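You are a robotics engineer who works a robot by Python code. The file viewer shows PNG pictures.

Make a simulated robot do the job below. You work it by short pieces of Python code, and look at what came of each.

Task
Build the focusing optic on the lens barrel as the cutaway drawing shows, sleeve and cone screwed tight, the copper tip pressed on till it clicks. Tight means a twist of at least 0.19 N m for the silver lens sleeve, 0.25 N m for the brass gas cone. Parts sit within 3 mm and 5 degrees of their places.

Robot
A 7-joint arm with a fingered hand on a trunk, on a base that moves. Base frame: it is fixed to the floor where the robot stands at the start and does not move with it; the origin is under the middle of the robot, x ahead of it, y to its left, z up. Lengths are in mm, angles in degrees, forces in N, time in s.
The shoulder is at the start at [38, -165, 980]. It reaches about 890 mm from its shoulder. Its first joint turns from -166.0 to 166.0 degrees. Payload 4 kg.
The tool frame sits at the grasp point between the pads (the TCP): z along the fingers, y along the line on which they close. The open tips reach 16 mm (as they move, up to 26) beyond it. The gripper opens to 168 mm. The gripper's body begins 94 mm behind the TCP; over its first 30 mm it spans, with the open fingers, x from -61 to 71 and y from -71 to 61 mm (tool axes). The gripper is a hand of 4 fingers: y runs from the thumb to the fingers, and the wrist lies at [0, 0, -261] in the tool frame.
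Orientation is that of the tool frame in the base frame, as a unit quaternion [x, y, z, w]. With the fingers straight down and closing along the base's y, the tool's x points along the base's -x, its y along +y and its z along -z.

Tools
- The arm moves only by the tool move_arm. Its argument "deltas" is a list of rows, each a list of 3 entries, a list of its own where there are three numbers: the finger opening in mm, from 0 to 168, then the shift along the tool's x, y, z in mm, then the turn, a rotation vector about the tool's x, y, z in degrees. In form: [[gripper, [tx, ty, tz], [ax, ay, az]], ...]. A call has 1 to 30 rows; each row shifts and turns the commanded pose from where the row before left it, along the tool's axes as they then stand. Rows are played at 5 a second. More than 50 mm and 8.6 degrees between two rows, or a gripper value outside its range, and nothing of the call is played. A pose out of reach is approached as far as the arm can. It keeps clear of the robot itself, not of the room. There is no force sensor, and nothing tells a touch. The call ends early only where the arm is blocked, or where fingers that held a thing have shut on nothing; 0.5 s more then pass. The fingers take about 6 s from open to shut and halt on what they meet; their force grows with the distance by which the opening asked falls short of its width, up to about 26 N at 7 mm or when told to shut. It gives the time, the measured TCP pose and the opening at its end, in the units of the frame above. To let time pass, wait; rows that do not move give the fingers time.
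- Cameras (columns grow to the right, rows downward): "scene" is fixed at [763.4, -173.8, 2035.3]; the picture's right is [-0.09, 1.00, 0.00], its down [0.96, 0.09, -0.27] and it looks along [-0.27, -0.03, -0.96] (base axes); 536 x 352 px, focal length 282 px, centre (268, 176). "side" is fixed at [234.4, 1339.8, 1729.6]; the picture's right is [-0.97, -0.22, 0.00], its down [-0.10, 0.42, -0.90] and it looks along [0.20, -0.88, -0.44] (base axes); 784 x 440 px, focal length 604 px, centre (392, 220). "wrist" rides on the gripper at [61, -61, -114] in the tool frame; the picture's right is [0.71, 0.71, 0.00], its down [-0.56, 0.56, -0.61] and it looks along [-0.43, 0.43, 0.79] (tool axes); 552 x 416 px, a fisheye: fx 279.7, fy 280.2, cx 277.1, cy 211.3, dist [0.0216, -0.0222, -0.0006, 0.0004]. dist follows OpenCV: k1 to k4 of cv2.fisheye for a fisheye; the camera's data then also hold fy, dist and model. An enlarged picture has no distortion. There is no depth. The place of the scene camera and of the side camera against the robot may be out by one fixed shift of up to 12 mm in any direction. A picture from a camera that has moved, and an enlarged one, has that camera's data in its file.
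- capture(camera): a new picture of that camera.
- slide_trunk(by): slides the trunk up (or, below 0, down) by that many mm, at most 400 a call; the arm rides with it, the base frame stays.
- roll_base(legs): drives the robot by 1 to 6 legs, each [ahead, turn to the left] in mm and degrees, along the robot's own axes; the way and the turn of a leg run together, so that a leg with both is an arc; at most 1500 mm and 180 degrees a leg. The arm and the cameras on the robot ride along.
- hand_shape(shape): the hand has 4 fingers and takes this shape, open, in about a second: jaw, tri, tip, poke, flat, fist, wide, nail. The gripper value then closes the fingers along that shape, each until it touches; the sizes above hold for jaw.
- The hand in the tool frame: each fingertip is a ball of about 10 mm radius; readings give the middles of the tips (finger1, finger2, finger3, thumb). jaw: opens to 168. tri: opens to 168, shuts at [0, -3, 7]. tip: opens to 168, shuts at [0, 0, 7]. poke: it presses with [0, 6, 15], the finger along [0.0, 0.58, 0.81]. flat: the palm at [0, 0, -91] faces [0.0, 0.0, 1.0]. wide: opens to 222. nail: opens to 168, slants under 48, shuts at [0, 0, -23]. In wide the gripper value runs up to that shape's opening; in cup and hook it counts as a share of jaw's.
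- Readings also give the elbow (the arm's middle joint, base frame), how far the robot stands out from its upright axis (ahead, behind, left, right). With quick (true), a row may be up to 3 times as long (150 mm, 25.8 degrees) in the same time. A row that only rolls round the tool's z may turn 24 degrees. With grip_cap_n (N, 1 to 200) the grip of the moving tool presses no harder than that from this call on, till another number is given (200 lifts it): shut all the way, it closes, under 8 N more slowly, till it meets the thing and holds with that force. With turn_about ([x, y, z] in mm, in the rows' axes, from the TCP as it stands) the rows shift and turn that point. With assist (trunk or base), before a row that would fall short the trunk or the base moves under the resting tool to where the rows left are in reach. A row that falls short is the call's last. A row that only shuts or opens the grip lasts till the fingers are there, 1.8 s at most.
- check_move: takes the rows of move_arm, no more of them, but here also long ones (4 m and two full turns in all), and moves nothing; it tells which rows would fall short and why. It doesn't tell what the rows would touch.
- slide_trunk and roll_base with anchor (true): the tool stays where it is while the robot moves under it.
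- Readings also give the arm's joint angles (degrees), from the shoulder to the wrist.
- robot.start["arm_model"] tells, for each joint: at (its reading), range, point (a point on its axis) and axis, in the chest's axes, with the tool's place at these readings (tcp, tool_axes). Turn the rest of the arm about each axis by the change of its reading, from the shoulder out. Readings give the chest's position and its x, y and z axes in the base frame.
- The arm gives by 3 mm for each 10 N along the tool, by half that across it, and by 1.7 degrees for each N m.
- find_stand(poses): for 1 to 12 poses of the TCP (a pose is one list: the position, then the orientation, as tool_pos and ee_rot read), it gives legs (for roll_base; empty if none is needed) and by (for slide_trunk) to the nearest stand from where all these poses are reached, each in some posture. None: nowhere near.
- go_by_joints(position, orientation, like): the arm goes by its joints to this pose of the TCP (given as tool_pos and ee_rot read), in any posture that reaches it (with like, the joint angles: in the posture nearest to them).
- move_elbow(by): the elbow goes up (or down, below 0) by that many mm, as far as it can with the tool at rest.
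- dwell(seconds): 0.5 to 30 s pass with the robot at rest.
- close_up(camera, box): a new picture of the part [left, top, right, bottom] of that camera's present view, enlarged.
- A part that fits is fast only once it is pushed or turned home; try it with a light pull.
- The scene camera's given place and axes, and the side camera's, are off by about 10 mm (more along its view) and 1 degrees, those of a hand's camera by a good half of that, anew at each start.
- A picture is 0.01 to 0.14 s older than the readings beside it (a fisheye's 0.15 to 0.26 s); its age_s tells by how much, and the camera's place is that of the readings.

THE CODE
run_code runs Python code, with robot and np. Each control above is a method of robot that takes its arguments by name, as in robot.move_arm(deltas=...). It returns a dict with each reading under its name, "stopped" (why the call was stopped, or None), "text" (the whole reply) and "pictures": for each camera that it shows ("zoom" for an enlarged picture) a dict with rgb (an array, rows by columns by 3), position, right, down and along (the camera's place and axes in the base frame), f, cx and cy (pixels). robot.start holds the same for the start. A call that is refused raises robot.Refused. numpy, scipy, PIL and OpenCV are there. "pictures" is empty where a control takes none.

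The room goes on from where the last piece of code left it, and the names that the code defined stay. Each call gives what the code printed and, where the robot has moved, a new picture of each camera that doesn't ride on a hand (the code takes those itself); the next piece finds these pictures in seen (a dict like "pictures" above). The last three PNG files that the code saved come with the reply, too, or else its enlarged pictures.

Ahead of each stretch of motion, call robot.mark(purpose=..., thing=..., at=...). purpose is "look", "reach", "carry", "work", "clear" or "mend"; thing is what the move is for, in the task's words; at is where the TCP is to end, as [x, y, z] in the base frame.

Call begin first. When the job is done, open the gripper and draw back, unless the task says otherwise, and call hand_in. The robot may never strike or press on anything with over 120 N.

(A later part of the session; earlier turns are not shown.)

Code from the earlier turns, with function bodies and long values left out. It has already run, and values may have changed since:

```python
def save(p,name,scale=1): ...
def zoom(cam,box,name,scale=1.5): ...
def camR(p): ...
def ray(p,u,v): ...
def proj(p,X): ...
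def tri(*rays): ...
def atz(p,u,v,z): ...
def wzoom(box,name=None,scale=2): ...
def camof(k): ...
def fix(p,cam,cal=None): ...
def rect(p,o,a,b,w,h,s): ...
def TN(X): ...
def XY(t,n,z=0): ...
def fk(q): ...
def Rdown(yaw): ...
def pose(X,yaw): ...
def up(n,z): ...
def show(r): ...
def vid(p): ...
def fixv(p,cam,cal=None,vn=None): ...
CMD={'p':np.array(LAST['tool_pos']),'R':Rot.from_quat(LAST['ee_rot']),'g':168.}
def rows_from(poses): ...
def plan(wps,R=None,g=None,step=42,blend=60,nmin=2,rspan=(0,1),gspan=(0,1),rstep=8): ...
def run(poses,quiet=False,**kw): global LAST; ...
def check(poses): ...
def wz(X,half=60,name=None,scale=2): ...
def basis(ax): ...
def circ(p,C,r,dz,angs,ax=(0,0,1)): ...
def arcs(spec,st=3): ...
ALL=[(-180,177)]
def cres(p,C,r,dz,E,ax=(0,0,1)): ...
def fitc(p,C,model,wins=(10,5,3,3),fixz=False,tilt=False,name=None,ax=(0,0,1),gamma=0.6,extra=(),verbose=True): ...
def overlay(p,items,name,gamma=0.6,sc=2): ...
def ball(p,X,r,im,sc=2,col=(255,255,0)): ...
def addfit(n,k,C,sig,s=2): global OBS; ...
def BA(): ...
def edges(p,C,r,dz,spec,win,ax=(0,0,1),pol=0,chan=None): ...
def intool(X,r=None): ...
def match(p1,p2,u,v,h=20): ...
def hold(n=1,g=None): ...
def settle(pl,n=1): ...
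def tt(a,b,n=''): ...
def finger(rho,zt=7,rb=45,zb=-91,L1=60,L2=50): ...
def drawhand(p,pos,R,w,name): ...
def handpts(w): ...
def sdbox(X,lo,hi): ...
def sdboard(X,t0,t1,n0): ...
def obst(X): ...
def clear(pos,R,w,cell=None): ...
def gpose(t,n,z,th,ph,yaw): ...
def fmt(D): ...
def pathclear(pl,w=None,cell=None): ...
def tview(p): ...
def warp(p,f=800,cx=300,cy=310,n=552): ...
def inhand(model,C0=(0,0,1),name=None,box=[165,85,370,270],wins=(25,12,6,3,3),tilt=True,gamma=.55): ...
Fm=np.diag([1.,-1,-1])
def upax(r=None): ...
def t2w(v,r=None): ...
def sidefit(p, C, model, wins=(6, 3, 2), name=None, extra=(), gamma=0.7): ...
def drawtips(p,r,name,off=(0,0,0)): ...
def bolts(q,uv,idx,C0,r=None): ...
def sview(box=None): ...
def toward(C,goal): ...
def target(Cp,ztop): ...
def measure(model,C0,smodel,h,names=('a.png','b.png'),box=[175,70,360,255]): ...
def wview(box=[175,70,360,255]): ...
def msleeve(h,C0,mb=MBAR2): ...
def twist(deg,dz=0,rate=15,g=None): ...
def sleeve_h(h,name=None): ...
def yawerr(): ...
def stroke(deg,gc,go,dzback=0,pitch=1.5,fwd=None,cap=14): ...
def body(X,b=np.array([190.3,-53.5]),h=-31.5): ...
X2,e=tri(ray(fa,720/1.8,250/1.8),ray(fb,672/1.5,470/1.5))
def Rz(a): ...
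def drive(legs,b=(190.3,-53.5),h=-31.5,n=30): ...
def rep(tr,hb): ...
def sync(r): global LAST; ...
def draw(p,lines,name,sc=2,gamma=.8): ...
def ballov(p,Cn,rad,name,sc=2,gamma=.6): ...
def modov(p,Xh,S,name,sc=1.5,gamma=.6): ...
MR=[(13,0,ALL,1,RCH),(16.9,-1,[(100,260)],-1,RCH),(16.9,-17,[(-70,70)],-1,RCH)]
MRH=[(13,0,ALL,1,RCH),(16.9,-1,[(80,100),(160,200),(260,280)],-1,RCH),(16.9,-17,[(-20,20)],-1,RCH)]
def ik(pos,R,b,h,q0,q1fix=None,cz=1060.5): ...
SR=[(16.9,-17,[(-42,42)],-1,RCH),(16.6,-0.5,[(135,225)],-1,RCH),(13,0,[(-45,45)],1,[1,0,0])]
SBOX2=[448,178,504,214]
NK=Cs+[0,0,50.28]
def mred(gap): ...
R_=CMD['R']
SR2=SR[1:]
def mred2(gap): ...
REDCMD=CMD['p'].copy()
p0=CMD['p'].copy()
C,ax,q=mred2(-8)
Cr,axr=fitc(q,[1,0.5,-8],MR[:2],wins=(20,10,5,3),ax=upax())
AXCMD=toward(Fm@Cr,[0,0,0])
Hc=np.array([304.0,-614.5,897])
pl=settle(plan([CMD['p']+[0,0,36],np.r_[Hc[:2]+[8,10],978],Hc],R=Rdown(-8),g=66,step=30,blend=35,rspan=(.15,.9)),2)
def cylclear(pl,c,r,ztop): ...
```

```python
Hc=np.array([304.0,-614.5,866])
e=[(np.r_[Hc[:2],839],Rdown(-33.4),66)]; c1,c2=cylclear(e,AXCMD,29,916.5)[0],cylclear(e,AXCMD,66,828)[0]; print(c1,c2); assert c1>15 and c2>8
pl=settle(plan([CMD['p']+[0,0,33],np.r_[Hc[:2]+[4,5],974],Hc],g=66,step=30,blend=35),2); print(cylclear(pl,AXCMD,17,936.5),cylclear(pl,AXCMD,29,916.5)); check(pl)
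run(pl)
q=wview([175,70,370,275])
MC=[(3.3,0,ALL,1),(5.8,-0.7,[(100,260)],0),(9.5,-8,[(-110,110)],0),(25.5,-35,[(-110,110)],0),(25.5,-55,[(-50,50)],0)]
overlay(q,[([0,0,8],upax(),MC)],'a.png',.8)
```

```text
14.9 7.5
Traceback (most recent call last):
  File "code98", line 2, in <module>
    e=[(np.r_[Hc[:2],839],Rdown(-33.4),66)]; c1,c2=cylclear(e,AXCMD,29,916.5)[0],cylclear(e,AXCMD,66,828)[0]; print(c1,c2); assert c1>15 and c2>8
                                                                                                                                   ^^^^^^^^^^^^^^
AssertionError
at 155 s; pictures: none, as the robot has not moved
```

```python
e=[(np.r_[Hc[:2],839],Rdown(-18),66)]; c1,c2=cylclear(e,AXCMD,29,916.5)[0],cylclear(e,AXCMD,66,828)[0]; print(c1,c2); assert c1>15 and c2>8
pl=settle(plan([CMD['p']+[0,0,33],np.r_[Hc[:2]+[4,5],974],Hc],R=Rdown(-18),g=66,step=30,blend=35,rspan=(.15,.8)),2); print(cylclear(pl,AXCMD,17,936.5),cylclear(pl,AXCMD,29,916.5)); check(pl)
run(pl)
q=wview([175,70,370,275])
MC=[(3.3,0,ALL,1),(5.8,-0.7,[(100,260)],0),(9.5,-8,[(-110,110)],0),(25.5,-35,[(-110,110)],0),(25.5,-55,[(-50,50)],0)]
overlay(q,[([0,0,8],upax(),MC)],'a.png',.8)
```

```text
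23.8 11.2
[13.5, 22.7, 23.2, 26.1, 44.0, 50.6, 39.5, 34.5, 35.4, 35.8, 35.8, 35.8] [24.0, 41.1, 43.2, 42.5, 49.4, 49.9, 39.9, 26.9, 23.4, 23.8, 23.8, 23.8]
12 every row is in reach
fingertips at the last pose, as now bent (base frame): [[271.0, -605.0, 860.0], [317.0, -582.0, 860.0], [340.0, -627.0, 860.0], [294.0, -651.0, 860.0]]
stopped None t 157.4 pos [306.2, -616.8, 865.9] rot [0.159, 0.987, -0.002, 0.002] w 62.5
 q [109.9, -44.3, 15.6, 119.2, 0.3, 45.0, -93.4] tips [[42.3, 0.3, 7.5], [0.7, 42.5, 6.3], [-42.1, 0.1, 6.7], [0.0, -42.4, 7.4]] base [-119.5, -384.0, 44.4] chest [-118.2, -383.1, 1059.5]
 err p [ 2.2 -2.3 -0.1] rot [-0.26 -0.19 -0.3 ]
at 157 s; pictures: scene, side, a.png
```

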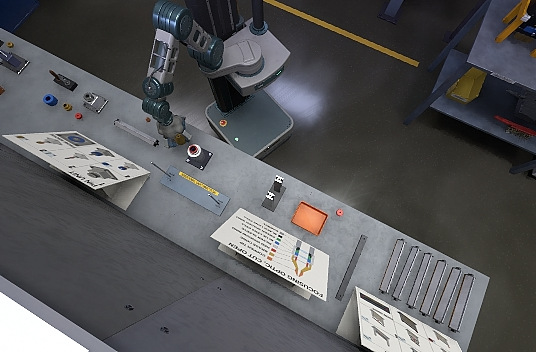

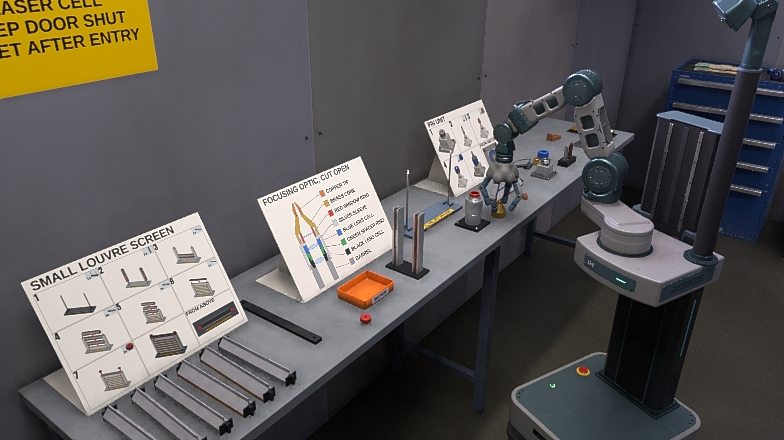

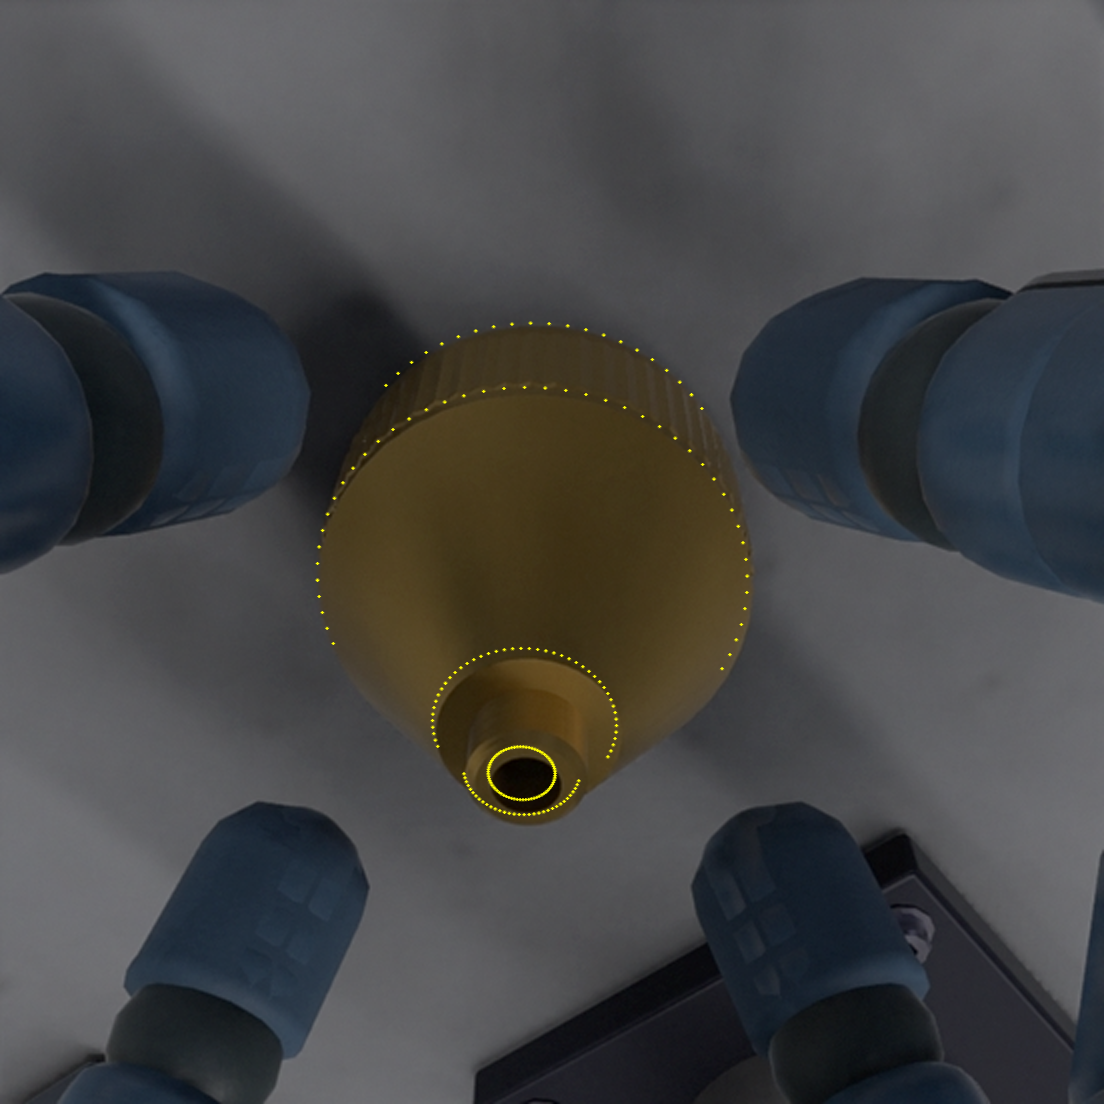

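```python
YCH=[.6,.4,-1]
MC=[(3.5,0,ALL,1),(5.85,-0.8,[(120,240)],-1,YCH),(9.5,-8,[(-100,100)],0),(25.0,-35,[(-60,60)],0),(25.6,-55,[(-50,50)],-1,YCH)]
Cc,_=fitc(q,[0,-0.8,9],MC,wins=(8,5,3,2),ax=upax(),name='a.png',gamma=.5)
print(Cc, CMD['p'][2]+Cc[2]-56)
s=sview([470,186,530,222]); save(s,'b.png',1.5)
```

```text
fit [ 0.47 -0.25  9.99] tilt [-0.26  0.19] [(120, -0.09, 0.09), (41, -0.1, 0.1), (67, -0.08, 0.08), (40, 0.3, 0.3), (34, 0.03, 0.06)]
[ 0.47 -0.25  9.99] 819.99086846311
at 157 s; pictures: a.png, b.png
```

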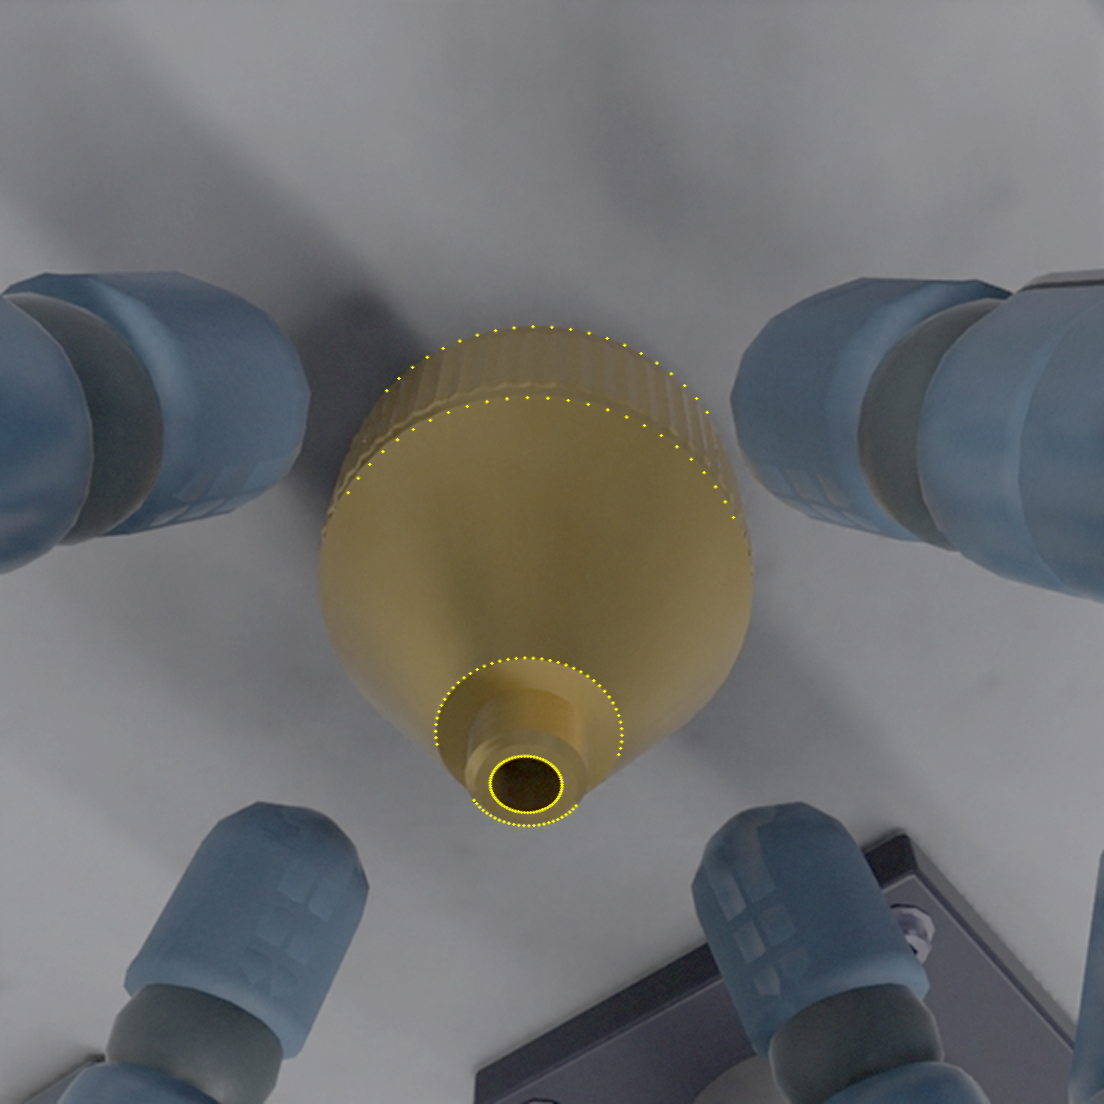

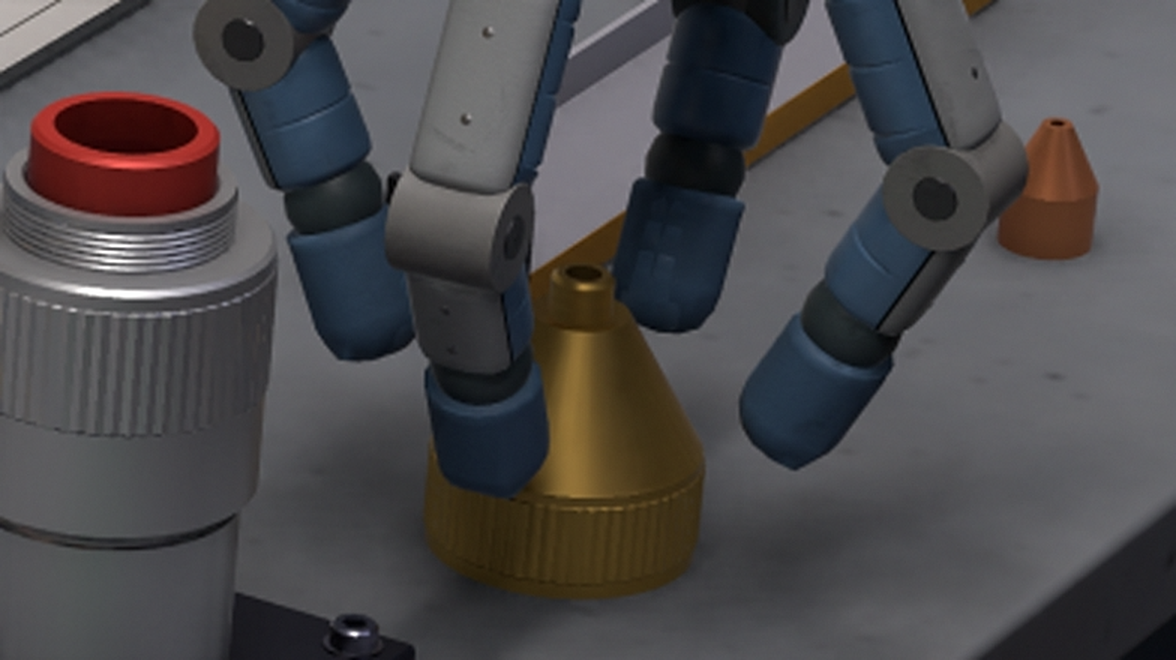

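```python
MC=[(3.45,0,ALL,1),(5.8,-0.8,[(120,240)],-1,YCH),(9.5,-8,[(-100,100)],0),(25.5,-35,[(-60,60)],0),(25.8,-55,[(-50,50)],-1,YCH)]
Cc,_=fitc(q,Cc,MC,wins=(3,2),ax=upax())
G=toward(Fm@(Cc-upax()*40),[1.0,-0.6,0]); G[2]=839.0; print(G)
run(settle(plan([G+[0,0,14],G],step=11,blend=6),2))
WB=[170,90,380,320]
q=wview(WB); Cc,_=fitc(q,[1,.6,36],MC,wins=(12,8,5,3,2),ax=upax(),name='a.png',gamma=.55)
assert np.hypot(Cc[0]-1,Cc[1]-.6)<2.5 and 33.5<Cc[2]<38
run(hold(2,g=42),grip_cap_n=200)
robot.mark(purpose='carry',thing='brass gas cone',at=[386.5,-520.0,943.0])
run(settle(plan([CMD['p']+[0,0,16]],step=8),1))
MCH=MC[:3]+[(25.5,-35,[(-22,22),(82,100),(260,278)],0),(25.8,-55,[(-22,22)],-1,YCH)]
C,ax,q=inhand(MCH,(1,-.6,-37),name='b.png',box=WB,wins=(14,8,5,3)); print(C)
```

```text
fit [ 0.2  -0.49  9.6 ] tilt [-0.26  0.19] [(120, -0.03, 0.03), (41, -0.07, 0.07), (67, -0.0, 0.01), (37, 0.01, 0.04), (34, 0.04, 0.07)]
[ 304.96 -613.53  839.  ]
stopped None t 158.7 pos [306.6, -614.3, 839.4] rot [0.159, 0.987, -0.002, 0.002] w 63.1
 q [109.5, -44.0, 19.5, 120.2, 0.2, 40.1, -93.2] tips [[42.3, 0.3, 7.5], [0.7, 42.5, 6.3], [-42.1, 0.1, 6.7], [0.0, -42.4, 7.4]] base [-119.5, -384.0, 44.4] chest [-118.2, -383.0, 1059.5]
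 err p [ 1.64 -0.77  0.4 ] rot [-0.26 -0.19 -0.3 ]
fit [ 0.86  1.19 36.86] tilt [-0.26  0.19] [(120, -0.02, 0.02), (41, -0.08, 0.08), (65, -0.0, 0.02), (40, -0.02, 0.03), (34, 0.08, 0.11)]
stopped None t 160.9 pos [306.7, -614.5, 839.5] rot [0.159, 0.987, -0.002, 0.002] w 49.1
 q [109.5, -43.9, 19.4, 120.2, 0.2, 40.2, -93.2] tips [[31.5, 0.0, 6.2], [-0.6, 31.8, 5.5], [-30.7, 0.2, 5.4], [0.3, -31.7, 5.8]] base [-119.5, -384.0, 44.4] chest [-118.0, -383.1, 1059.5]
 err p [ 1.74 -0.97  0.5 ] rot [-0.26 -0.19 -0.3 ]
stopped None t 162.5 pos [308.0, -615.8, 855.7] rot [0.159, 0.987, -0.002, 0.002] w 49.1
 q [109.3, -43.6, 17.0, 119.5, 0.3, 43.2, -93.4] tips [[31.5, 0.0, 6.2], [-0.6, 31.8, 5.5], [-30.7, 0.2, 5.4], [0.3, -31.7, 5.8]] base [-119.5, -384.0, 44.4] chest [-118.0, -383.1, 1059.5]
 err p [ 3.04 -2.27  0.7 ] rot [-0.26 -0.19 -0.3 ]
fit [ 0.8   0.33 37.45] tilt [-0.43 -0.86] [(120, 0.01, 0.01), (41, -0.07, 0.08), (64, 0.01, 0.02), (28, -0.02, 0.04), (15, 0.03, 0.03)]
[  0.8   -0.33 -37.45]
at 163 s; pictures: scene, side, a.png, b.png
```

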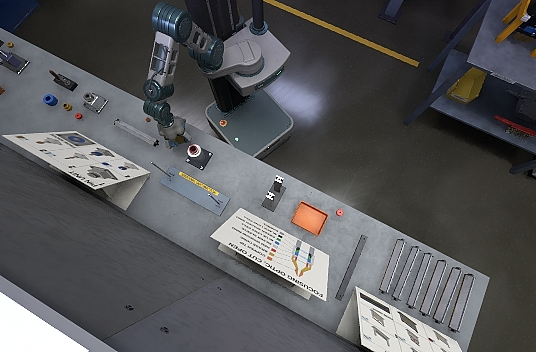

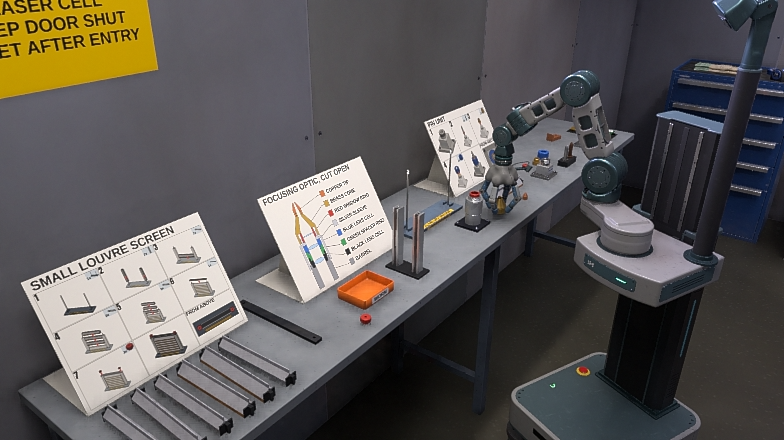

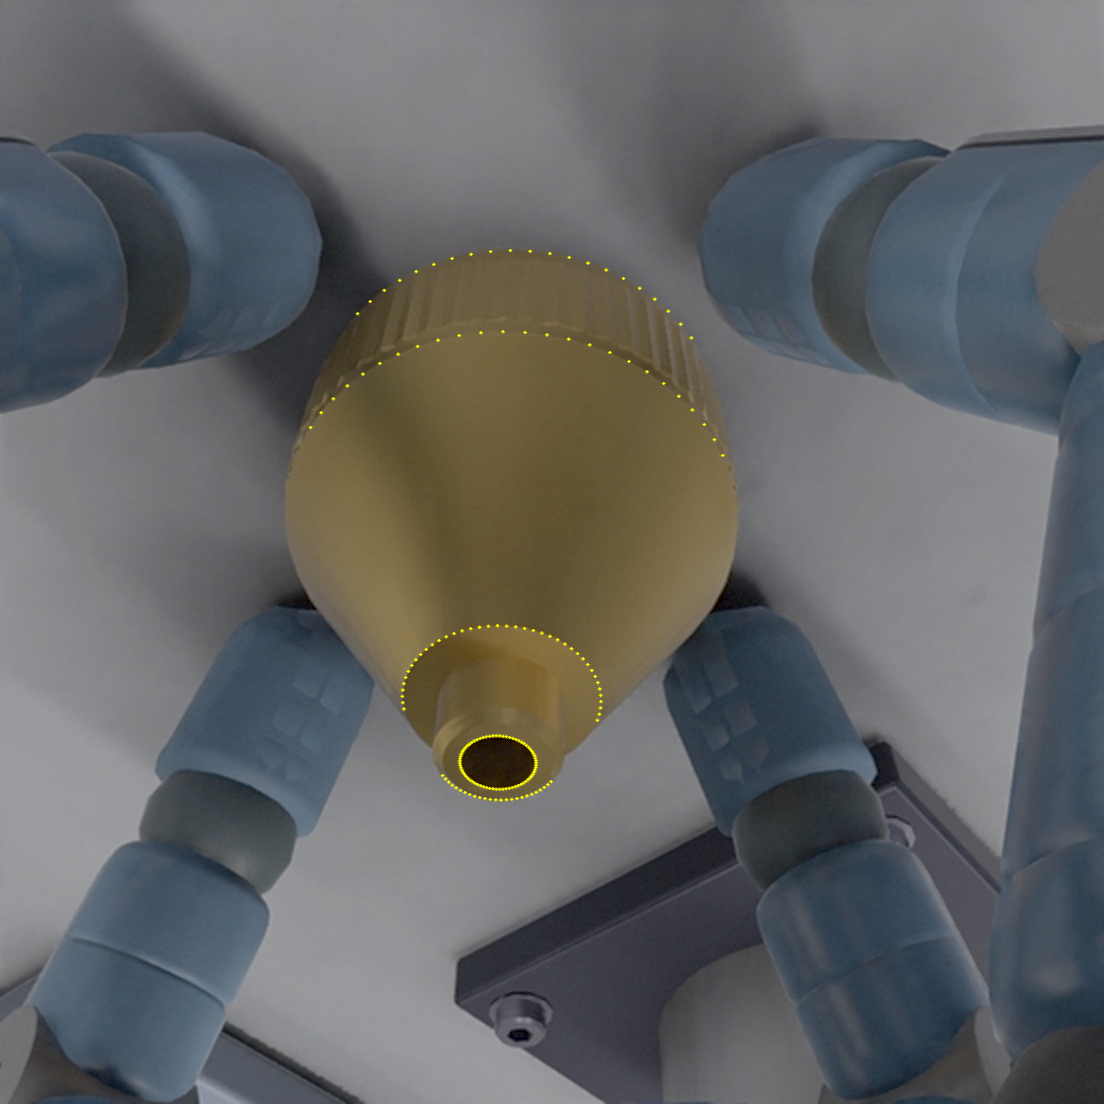

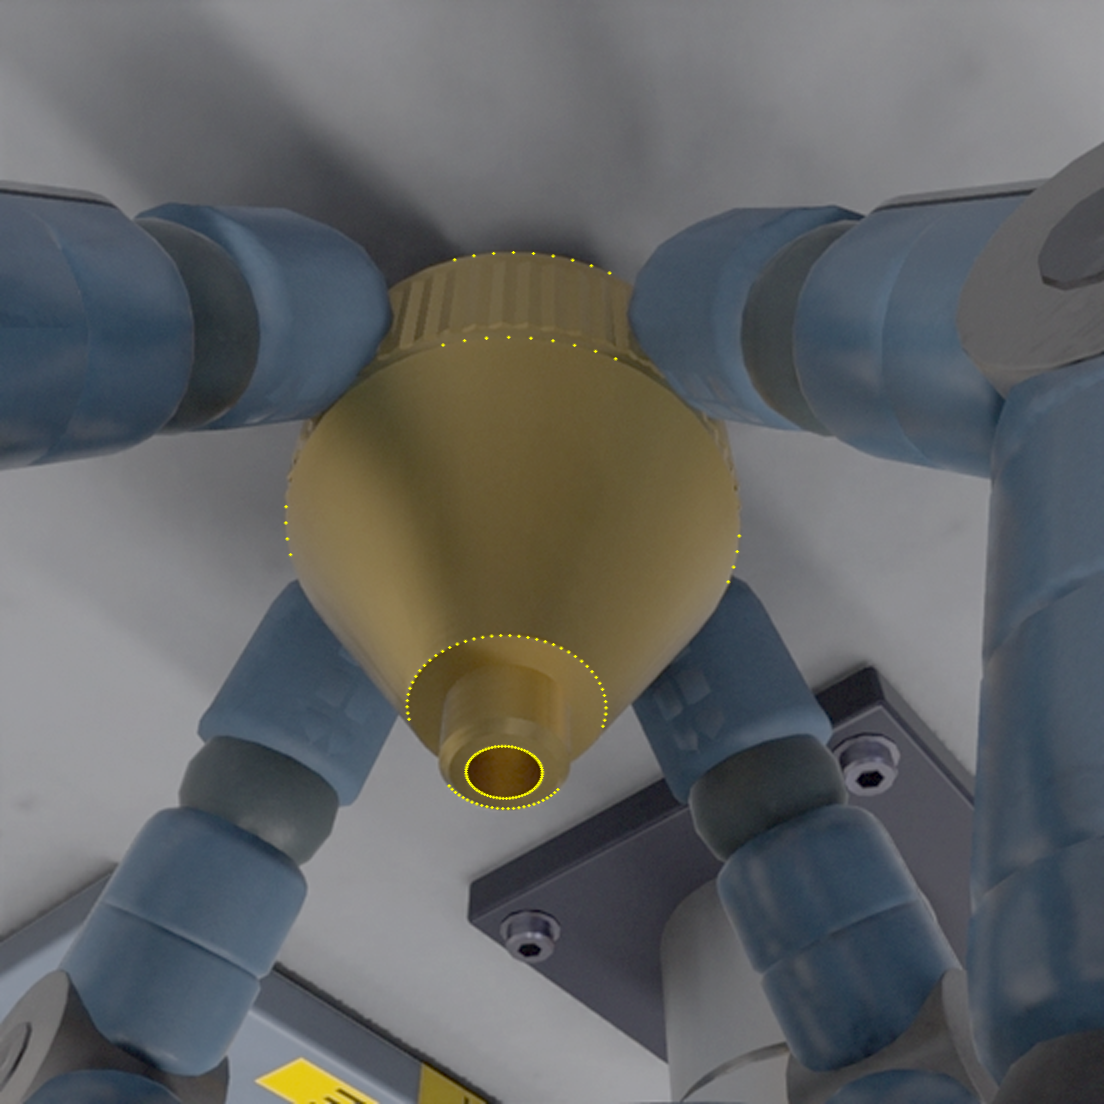

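```python
Rn=Rdown(-33.4); Cb=Fm@(Fm@C-ax/np.linalg.norm(ax)*56); print(Cb)
G=AXCMD-Rn.apply([Cb[0],Cb[1],0]); G[2]=925.8+4+Cb[2]; print(G)
pl=settle(plan([np.r_[CMD['p'][:2]+[3,4],976],np.r_[G[:2],976],G],R=Rn,step=24,blend=30,rspan=(.3,.8)),0)
# slow, straight last part
pl=[x for x in plan([np.r_[CMD['p'][:2]+[3,4],978],np.r_[G[:2],978],np.r_[G[:2],963]],R=Rn,step=26,blend=35,rspan=(.3,.85))]
pl+=[(np.r_[G[:2],z],Rn,42) for z in (958,953,G[2]+1.5,G[2],G[2],G[2])]
print(np.array([p for p,_,_ in pl])); print(cylclear([(p,R,50) for p,R,g in pl],AXCMD,29,936.5)); check(pl)
run(pl)
SC=[(25.5,-55.5,[(-25,25)],-1,YCH),(5.8,-0.8,[(100,260)],-1,YCH),(3.45,0,ALL,1),(25.5,-35,[(-25,25)],0)]
SBOX3=[440,168,512,212]
C,ax,q=inhand(MCH,C,name='a.png',box=[160,60,390,310],wins=(8,5,3)); print(C)
s=sview(SBOX3); overlay(s,[(NK+[0,0,60],(0,0,1),SC)],'b.png',.7)
```

```text
[ 1.21 -1.17 18.54]
[ 385.67 -517.34  948.34]
[[ 305.2  -613.22  864.56]
 [ 305.66 -612.6   883.69]
 [ 306.24 -611.82  907.59]
 [ 306.83 -611.04  931.49]
 [ 308.28 -609.23  955.24]
 [ 317.36 -598.4   973.67]
 [ 332.35 -580.6   978.  ]
 [ 347.77 -562.31  978.  ]
 [ 363.19 -544.02  978.  ]
 [ 377.61 -526.91  976.77]
 [ 385.67 -517.34  970.48]
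 [ 385.67 -517.34  963.  ]
 [ 385.67 -517.34  958.  ]
 [ 385.67 -517.34  953.  ]
 [ 385.67 -517.34  949.84]
 [ 385.67 -517.34  948.34]
 [ 385.67 -517.34  948.34]
 [ 385.67 -517.34  948.34]]
[25.6, 24.8, 25.4, 36.3, 45.2, 43.2, 30.1, 25.0, 25.0, 23.8, 17.8, 10.4, 5.6, 0.8, -1.9, -3.1, -3.1, -3.1]
18 every row is in reach
fingertips at the last pose, as now bent (base frame): [[361.0, -501.0, 942.0], [405.0, -492.0, 942.0], [413.0, -536.0, 942.0], [370.0, -546.0, 943.0]]
stopped None t 166.6 pos [387.1, -519.3, 947.6] rot [0.286, 0.958, 0.001, 0.0] w 49.1
 q [94.8, -42.5, 11.6, 106.0, -0.4, 62.3, -64.5] tips [[31.5, 0.0, 6.2], [0.2, 30.9, 5.8], [-30.7, 0.2, 5.4], [0.0, -31.3, 6.2]] base [-119.5, -384.0, 44.4] chest [-117.9, -383.1, 1059.4]
 err p [ 1.43 -1.96 -0.74] rot [ 0.11 -0.03  0.16]
fit [ 0.71  0.54 37.38] tilt [-0.47 -0.66] [(120, -0.01, 0.02), (41, -0.04, 0.05), (62, 0.02, 0.03), (28, -0.03, 0.07), (15, 0.01, 0.03)]
[  0.71  -0.54 -37.38]
at 167 s; pictures: scene, side, a.png, b.png
```

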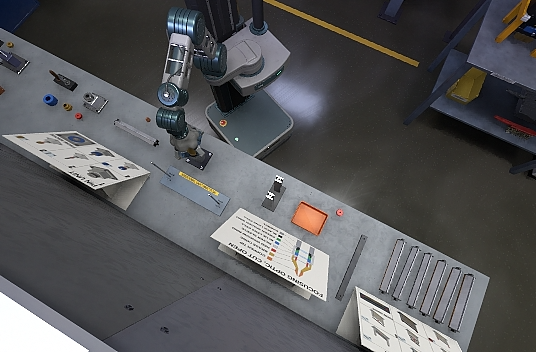

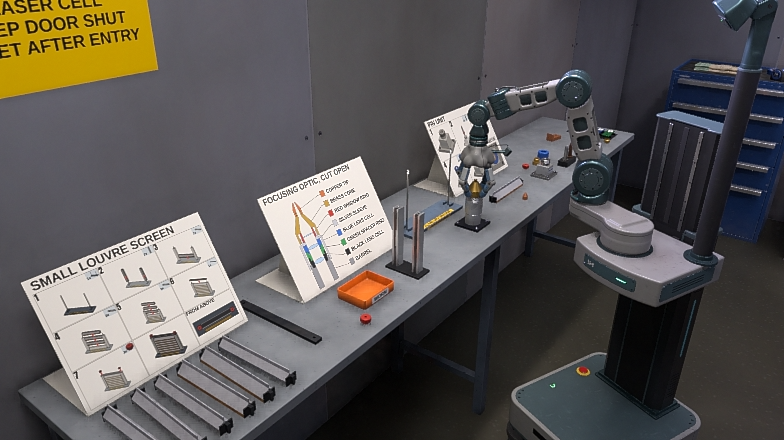

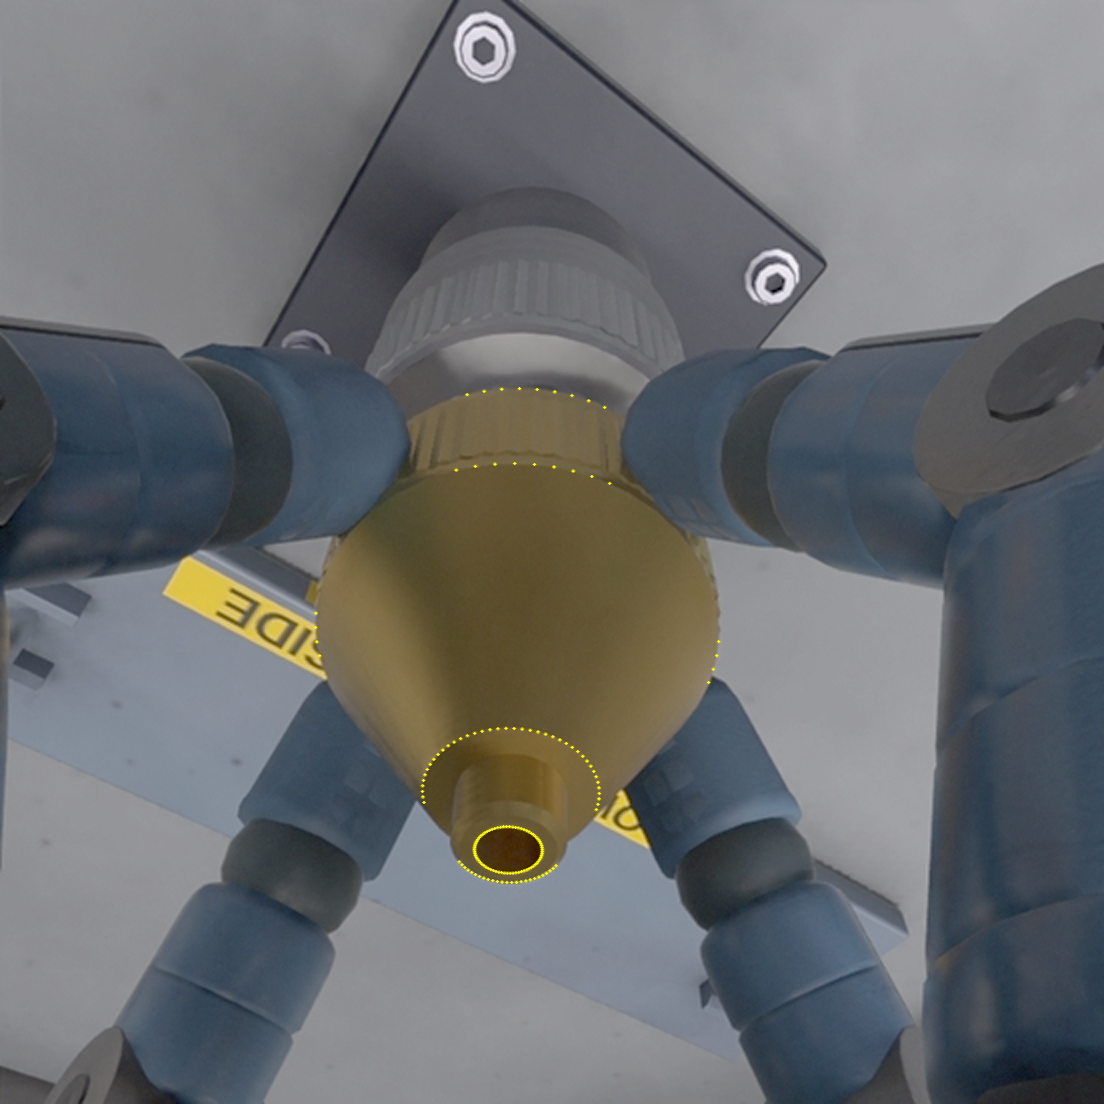

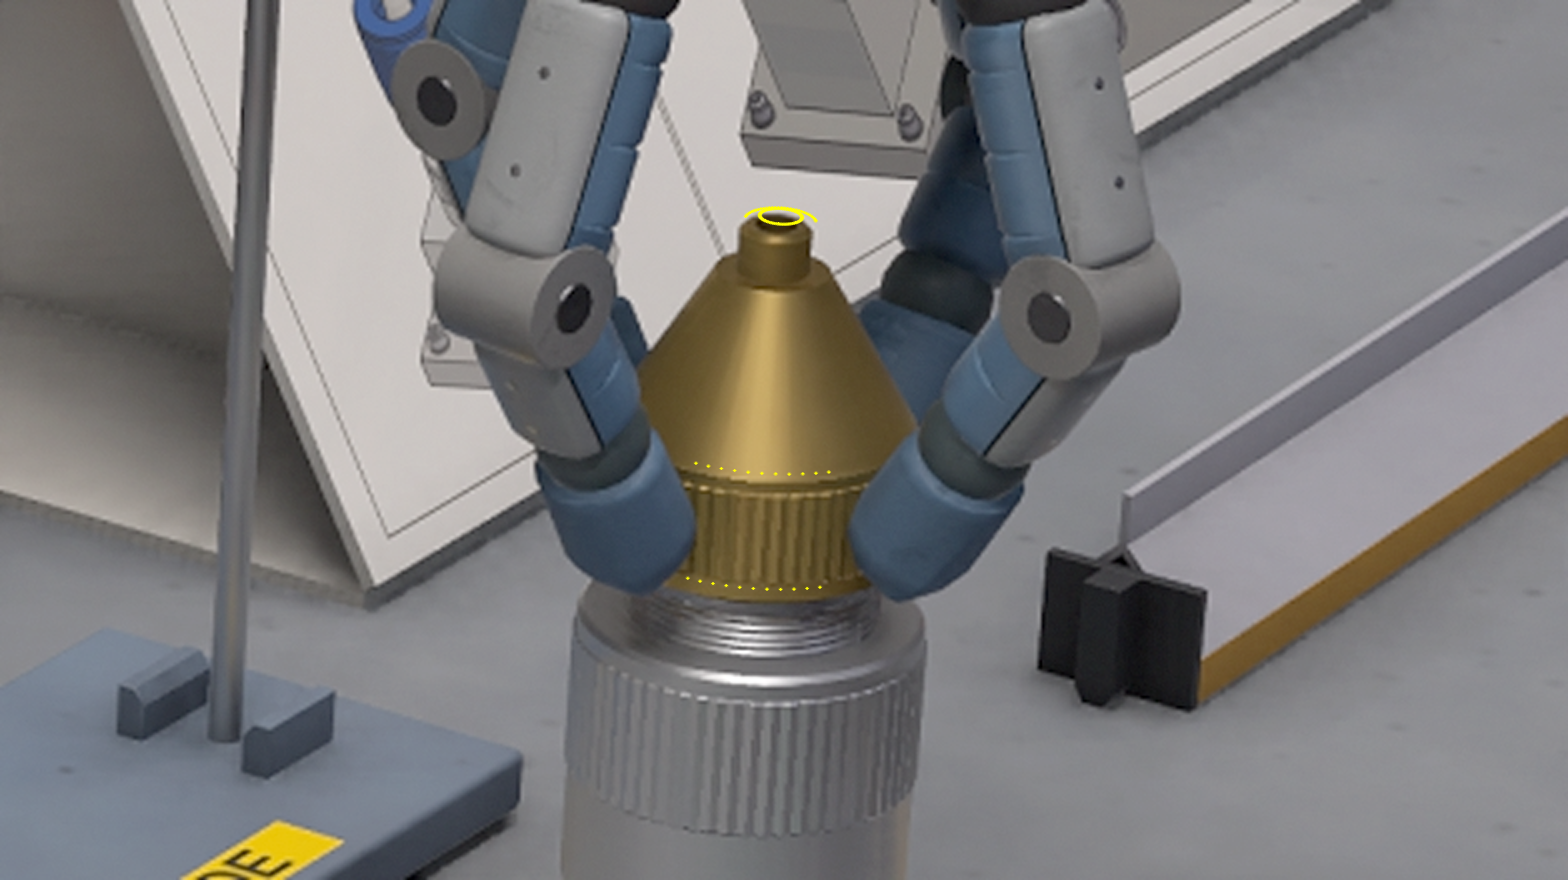

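```python
SCT=[(5.8,-0.8,[(100,260)],1)]+[(5.85,-z,[(-90,-90),(90,90)],1) for z in (2,2.5,3,3.5,4,4.5)]
SCF=[(9.5+(z-8)*16/27,-z,[(105,105),(255,255)],-1,YCH) for z in np.arange(10,31,.7)]
SCB=[(25.4,-55.6,[(-25,25)],-1,YCH)]
def scone(h,name='b.png',wins=(9,5,3,2)):
    s=sview(SBOX3); Cp=sidefit(s,NK+[0,0,h],SCT+SCF,wins=wins,name=name); print('  cone top over neck',(Cp-NK).round(2)); return Cp,s
def mcone(h,C0):
    C,ax,q=inhand(MCH,C0,box=[160,60,390,310],wins=(8,5,3))
    Cp,s=scone(h); Ct=sidefit(s,Cp,SCT,wins=(3,2)); Cf=sidefit(s,Cp,SCF+SCB,wins=(3,2))
    Cb=Fm@C-ax/np.linalg.norm(ax)*56; g=Cp[2]-56-NK[2]
    mm=[(27.75,-10,[(-30,30)],0),(28.95,-58,[(-42,42)],-1)]
    Cn,_=fitc(q,Cb-upax()*g,mm,ax=upax(),wins=(8,4,3),fixz=True,name='a.png',extra=[(Fm@C,ax,MCH)],gamma=.75)
    print('part',C,'tilt',np.degrees(t2w(ax/np.linalg.norm(ax))[:2]),'side top',Ct-NK,'flank',Cf-NK)
    print('neck - cone bottom (wrist)',t2w(Cn-Cb))
    return C,ax,q
C,ax,q=mcone(59,C)
```

```text
fit [ 0.72  0.54 37.39] tilt [-0.46 -0.66] [(120, -0.01, 0.02), (41, -0.03, 0.05), (65, 0.02, 0.03), (28, -0.02, 0.06), (15, 0.02, 0.02)]
side fit [ 385.86 -519.44  984.34] 0.56
  cone top over neck [ 0.57  0.05 58.44]
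side fit [ 385.9  -519.44  984.65] 0.41
side fit [ 385.71 -519.46  984.01] 0.25
fit [  1.32   1.38 -21.05] tilt [ 0.03 -0.11] [(21, -0.04, 0.04), (28, 0.03, 0.04)]
part [  0.72  -0.54 -37.39] tilt [0.71 0.19] side top [ 0.61  0.05 58.76] flank [ 0.42  0.03 58.11]
neck - cone bottom (wrist) [-0.24 -0.07 -2.44]
at 167 s; pictures: b.png, a.png
```

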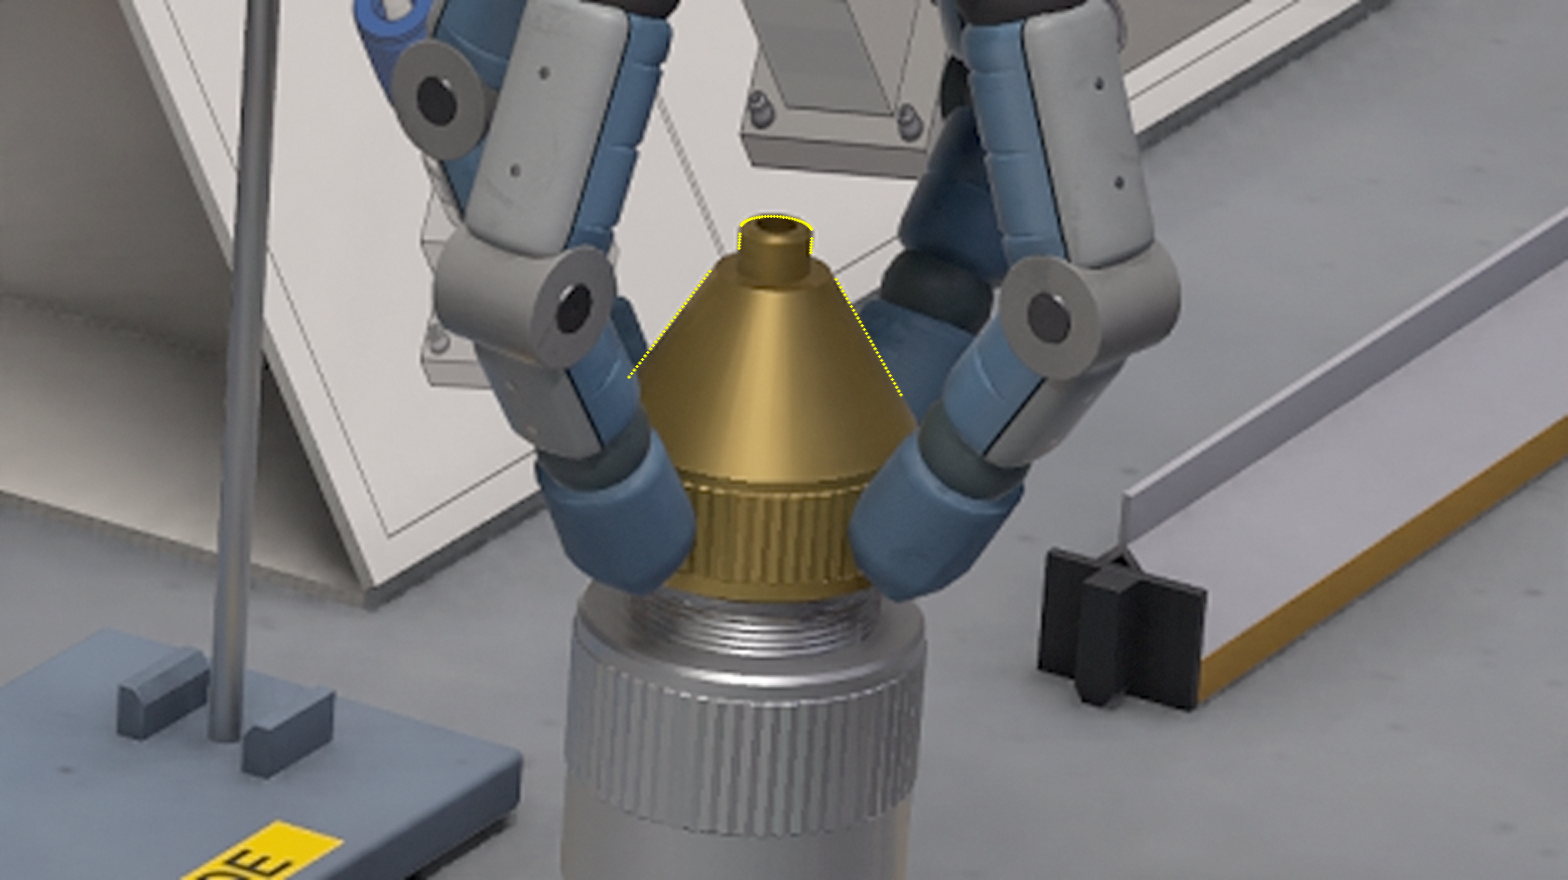

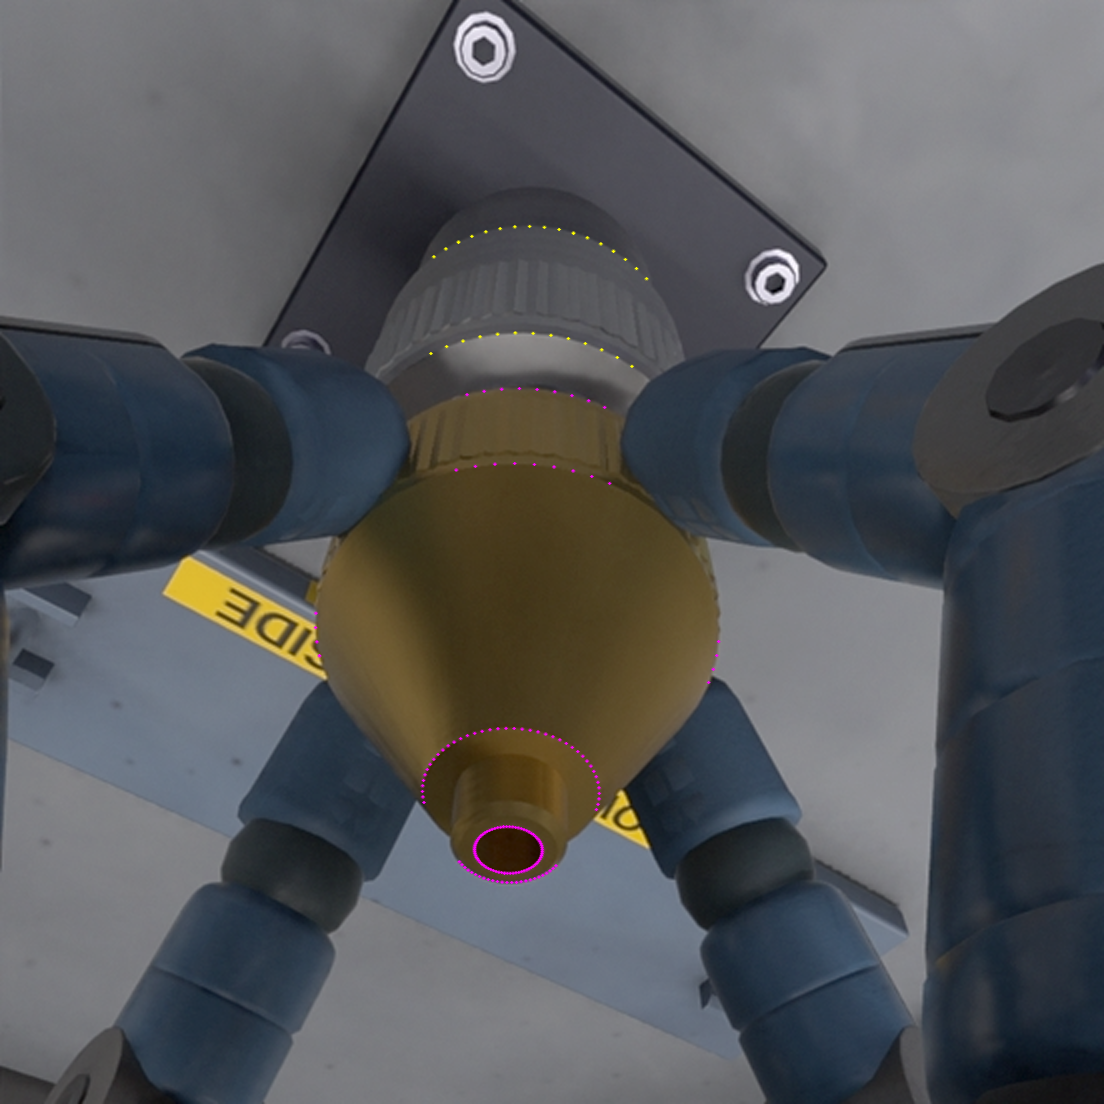

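```python
p0=CMD['p'].copy(); R_=CMD['R']; print(p0)
run([(p0+d,R_,42) for d in np.array([[-.2,0,-1.2],[-.3,0,-3],[-.3,0,-5],[-.3,0,-6.5],[-.3,0,-7.5],[-.3,0,-7.5]])])
C,ax,q=mcone(52,C)
```

```text
[ 385.67 -517.34  948.34]
stopped None t 168.4 pos [386.7, -518.7, 941.2] rot [0.286, 0.958, 0.001, 0.001] w 49.3
 q [94.9, -42.6, 12.1, 106.7, -0.4, 61.1, -64.6] tips [[31.5, 0.0, 6.2], [0.2, 30.9, 5.8], [-30.7, 0.2, 5.4], [0.0, -31.3, 6.2]] base [-119.5, -384.0, 44.4] chest [-118.2, -383.0, 1059.5]
 err p [ 1.33 -1.36  0.36] rot [ 0.08 -0.14  0.16]
fit [ 0.77  0.72 37.55] tilt [-0.47 -0.55] [(120, -0.01, 0.02), (41, -0.04, 0.04), (62, 0.02, 0.03), (25, -0.03, 0.04), (15, 0.02, 0.02)]
side fit [ 385.38 -519.48  978.03] 0.43
  cone top over neck [ 0.09  0.01 52.14]
side fit [ 385.51 -519.47  978.4 ] 0.23
side fit [ 385.31 -519.49  977.78] 0.18
fit [  1.1    1.22 -14.59] tilt [-0.08 -0.14] [(21, -0.01, 0.03), (29, 0.02, 0.03)]
part [  0.77  -0.72 -37.55] tilt [0.55 0.12] side top [ 0.22  0.02 52.5 ] flank [ 0.02  0.   51.89]
neck - cone bottom (wrist) [ 0.12 -0.05  3.86]
at 168 s; pictures: scene, side, b.png, a.png
```

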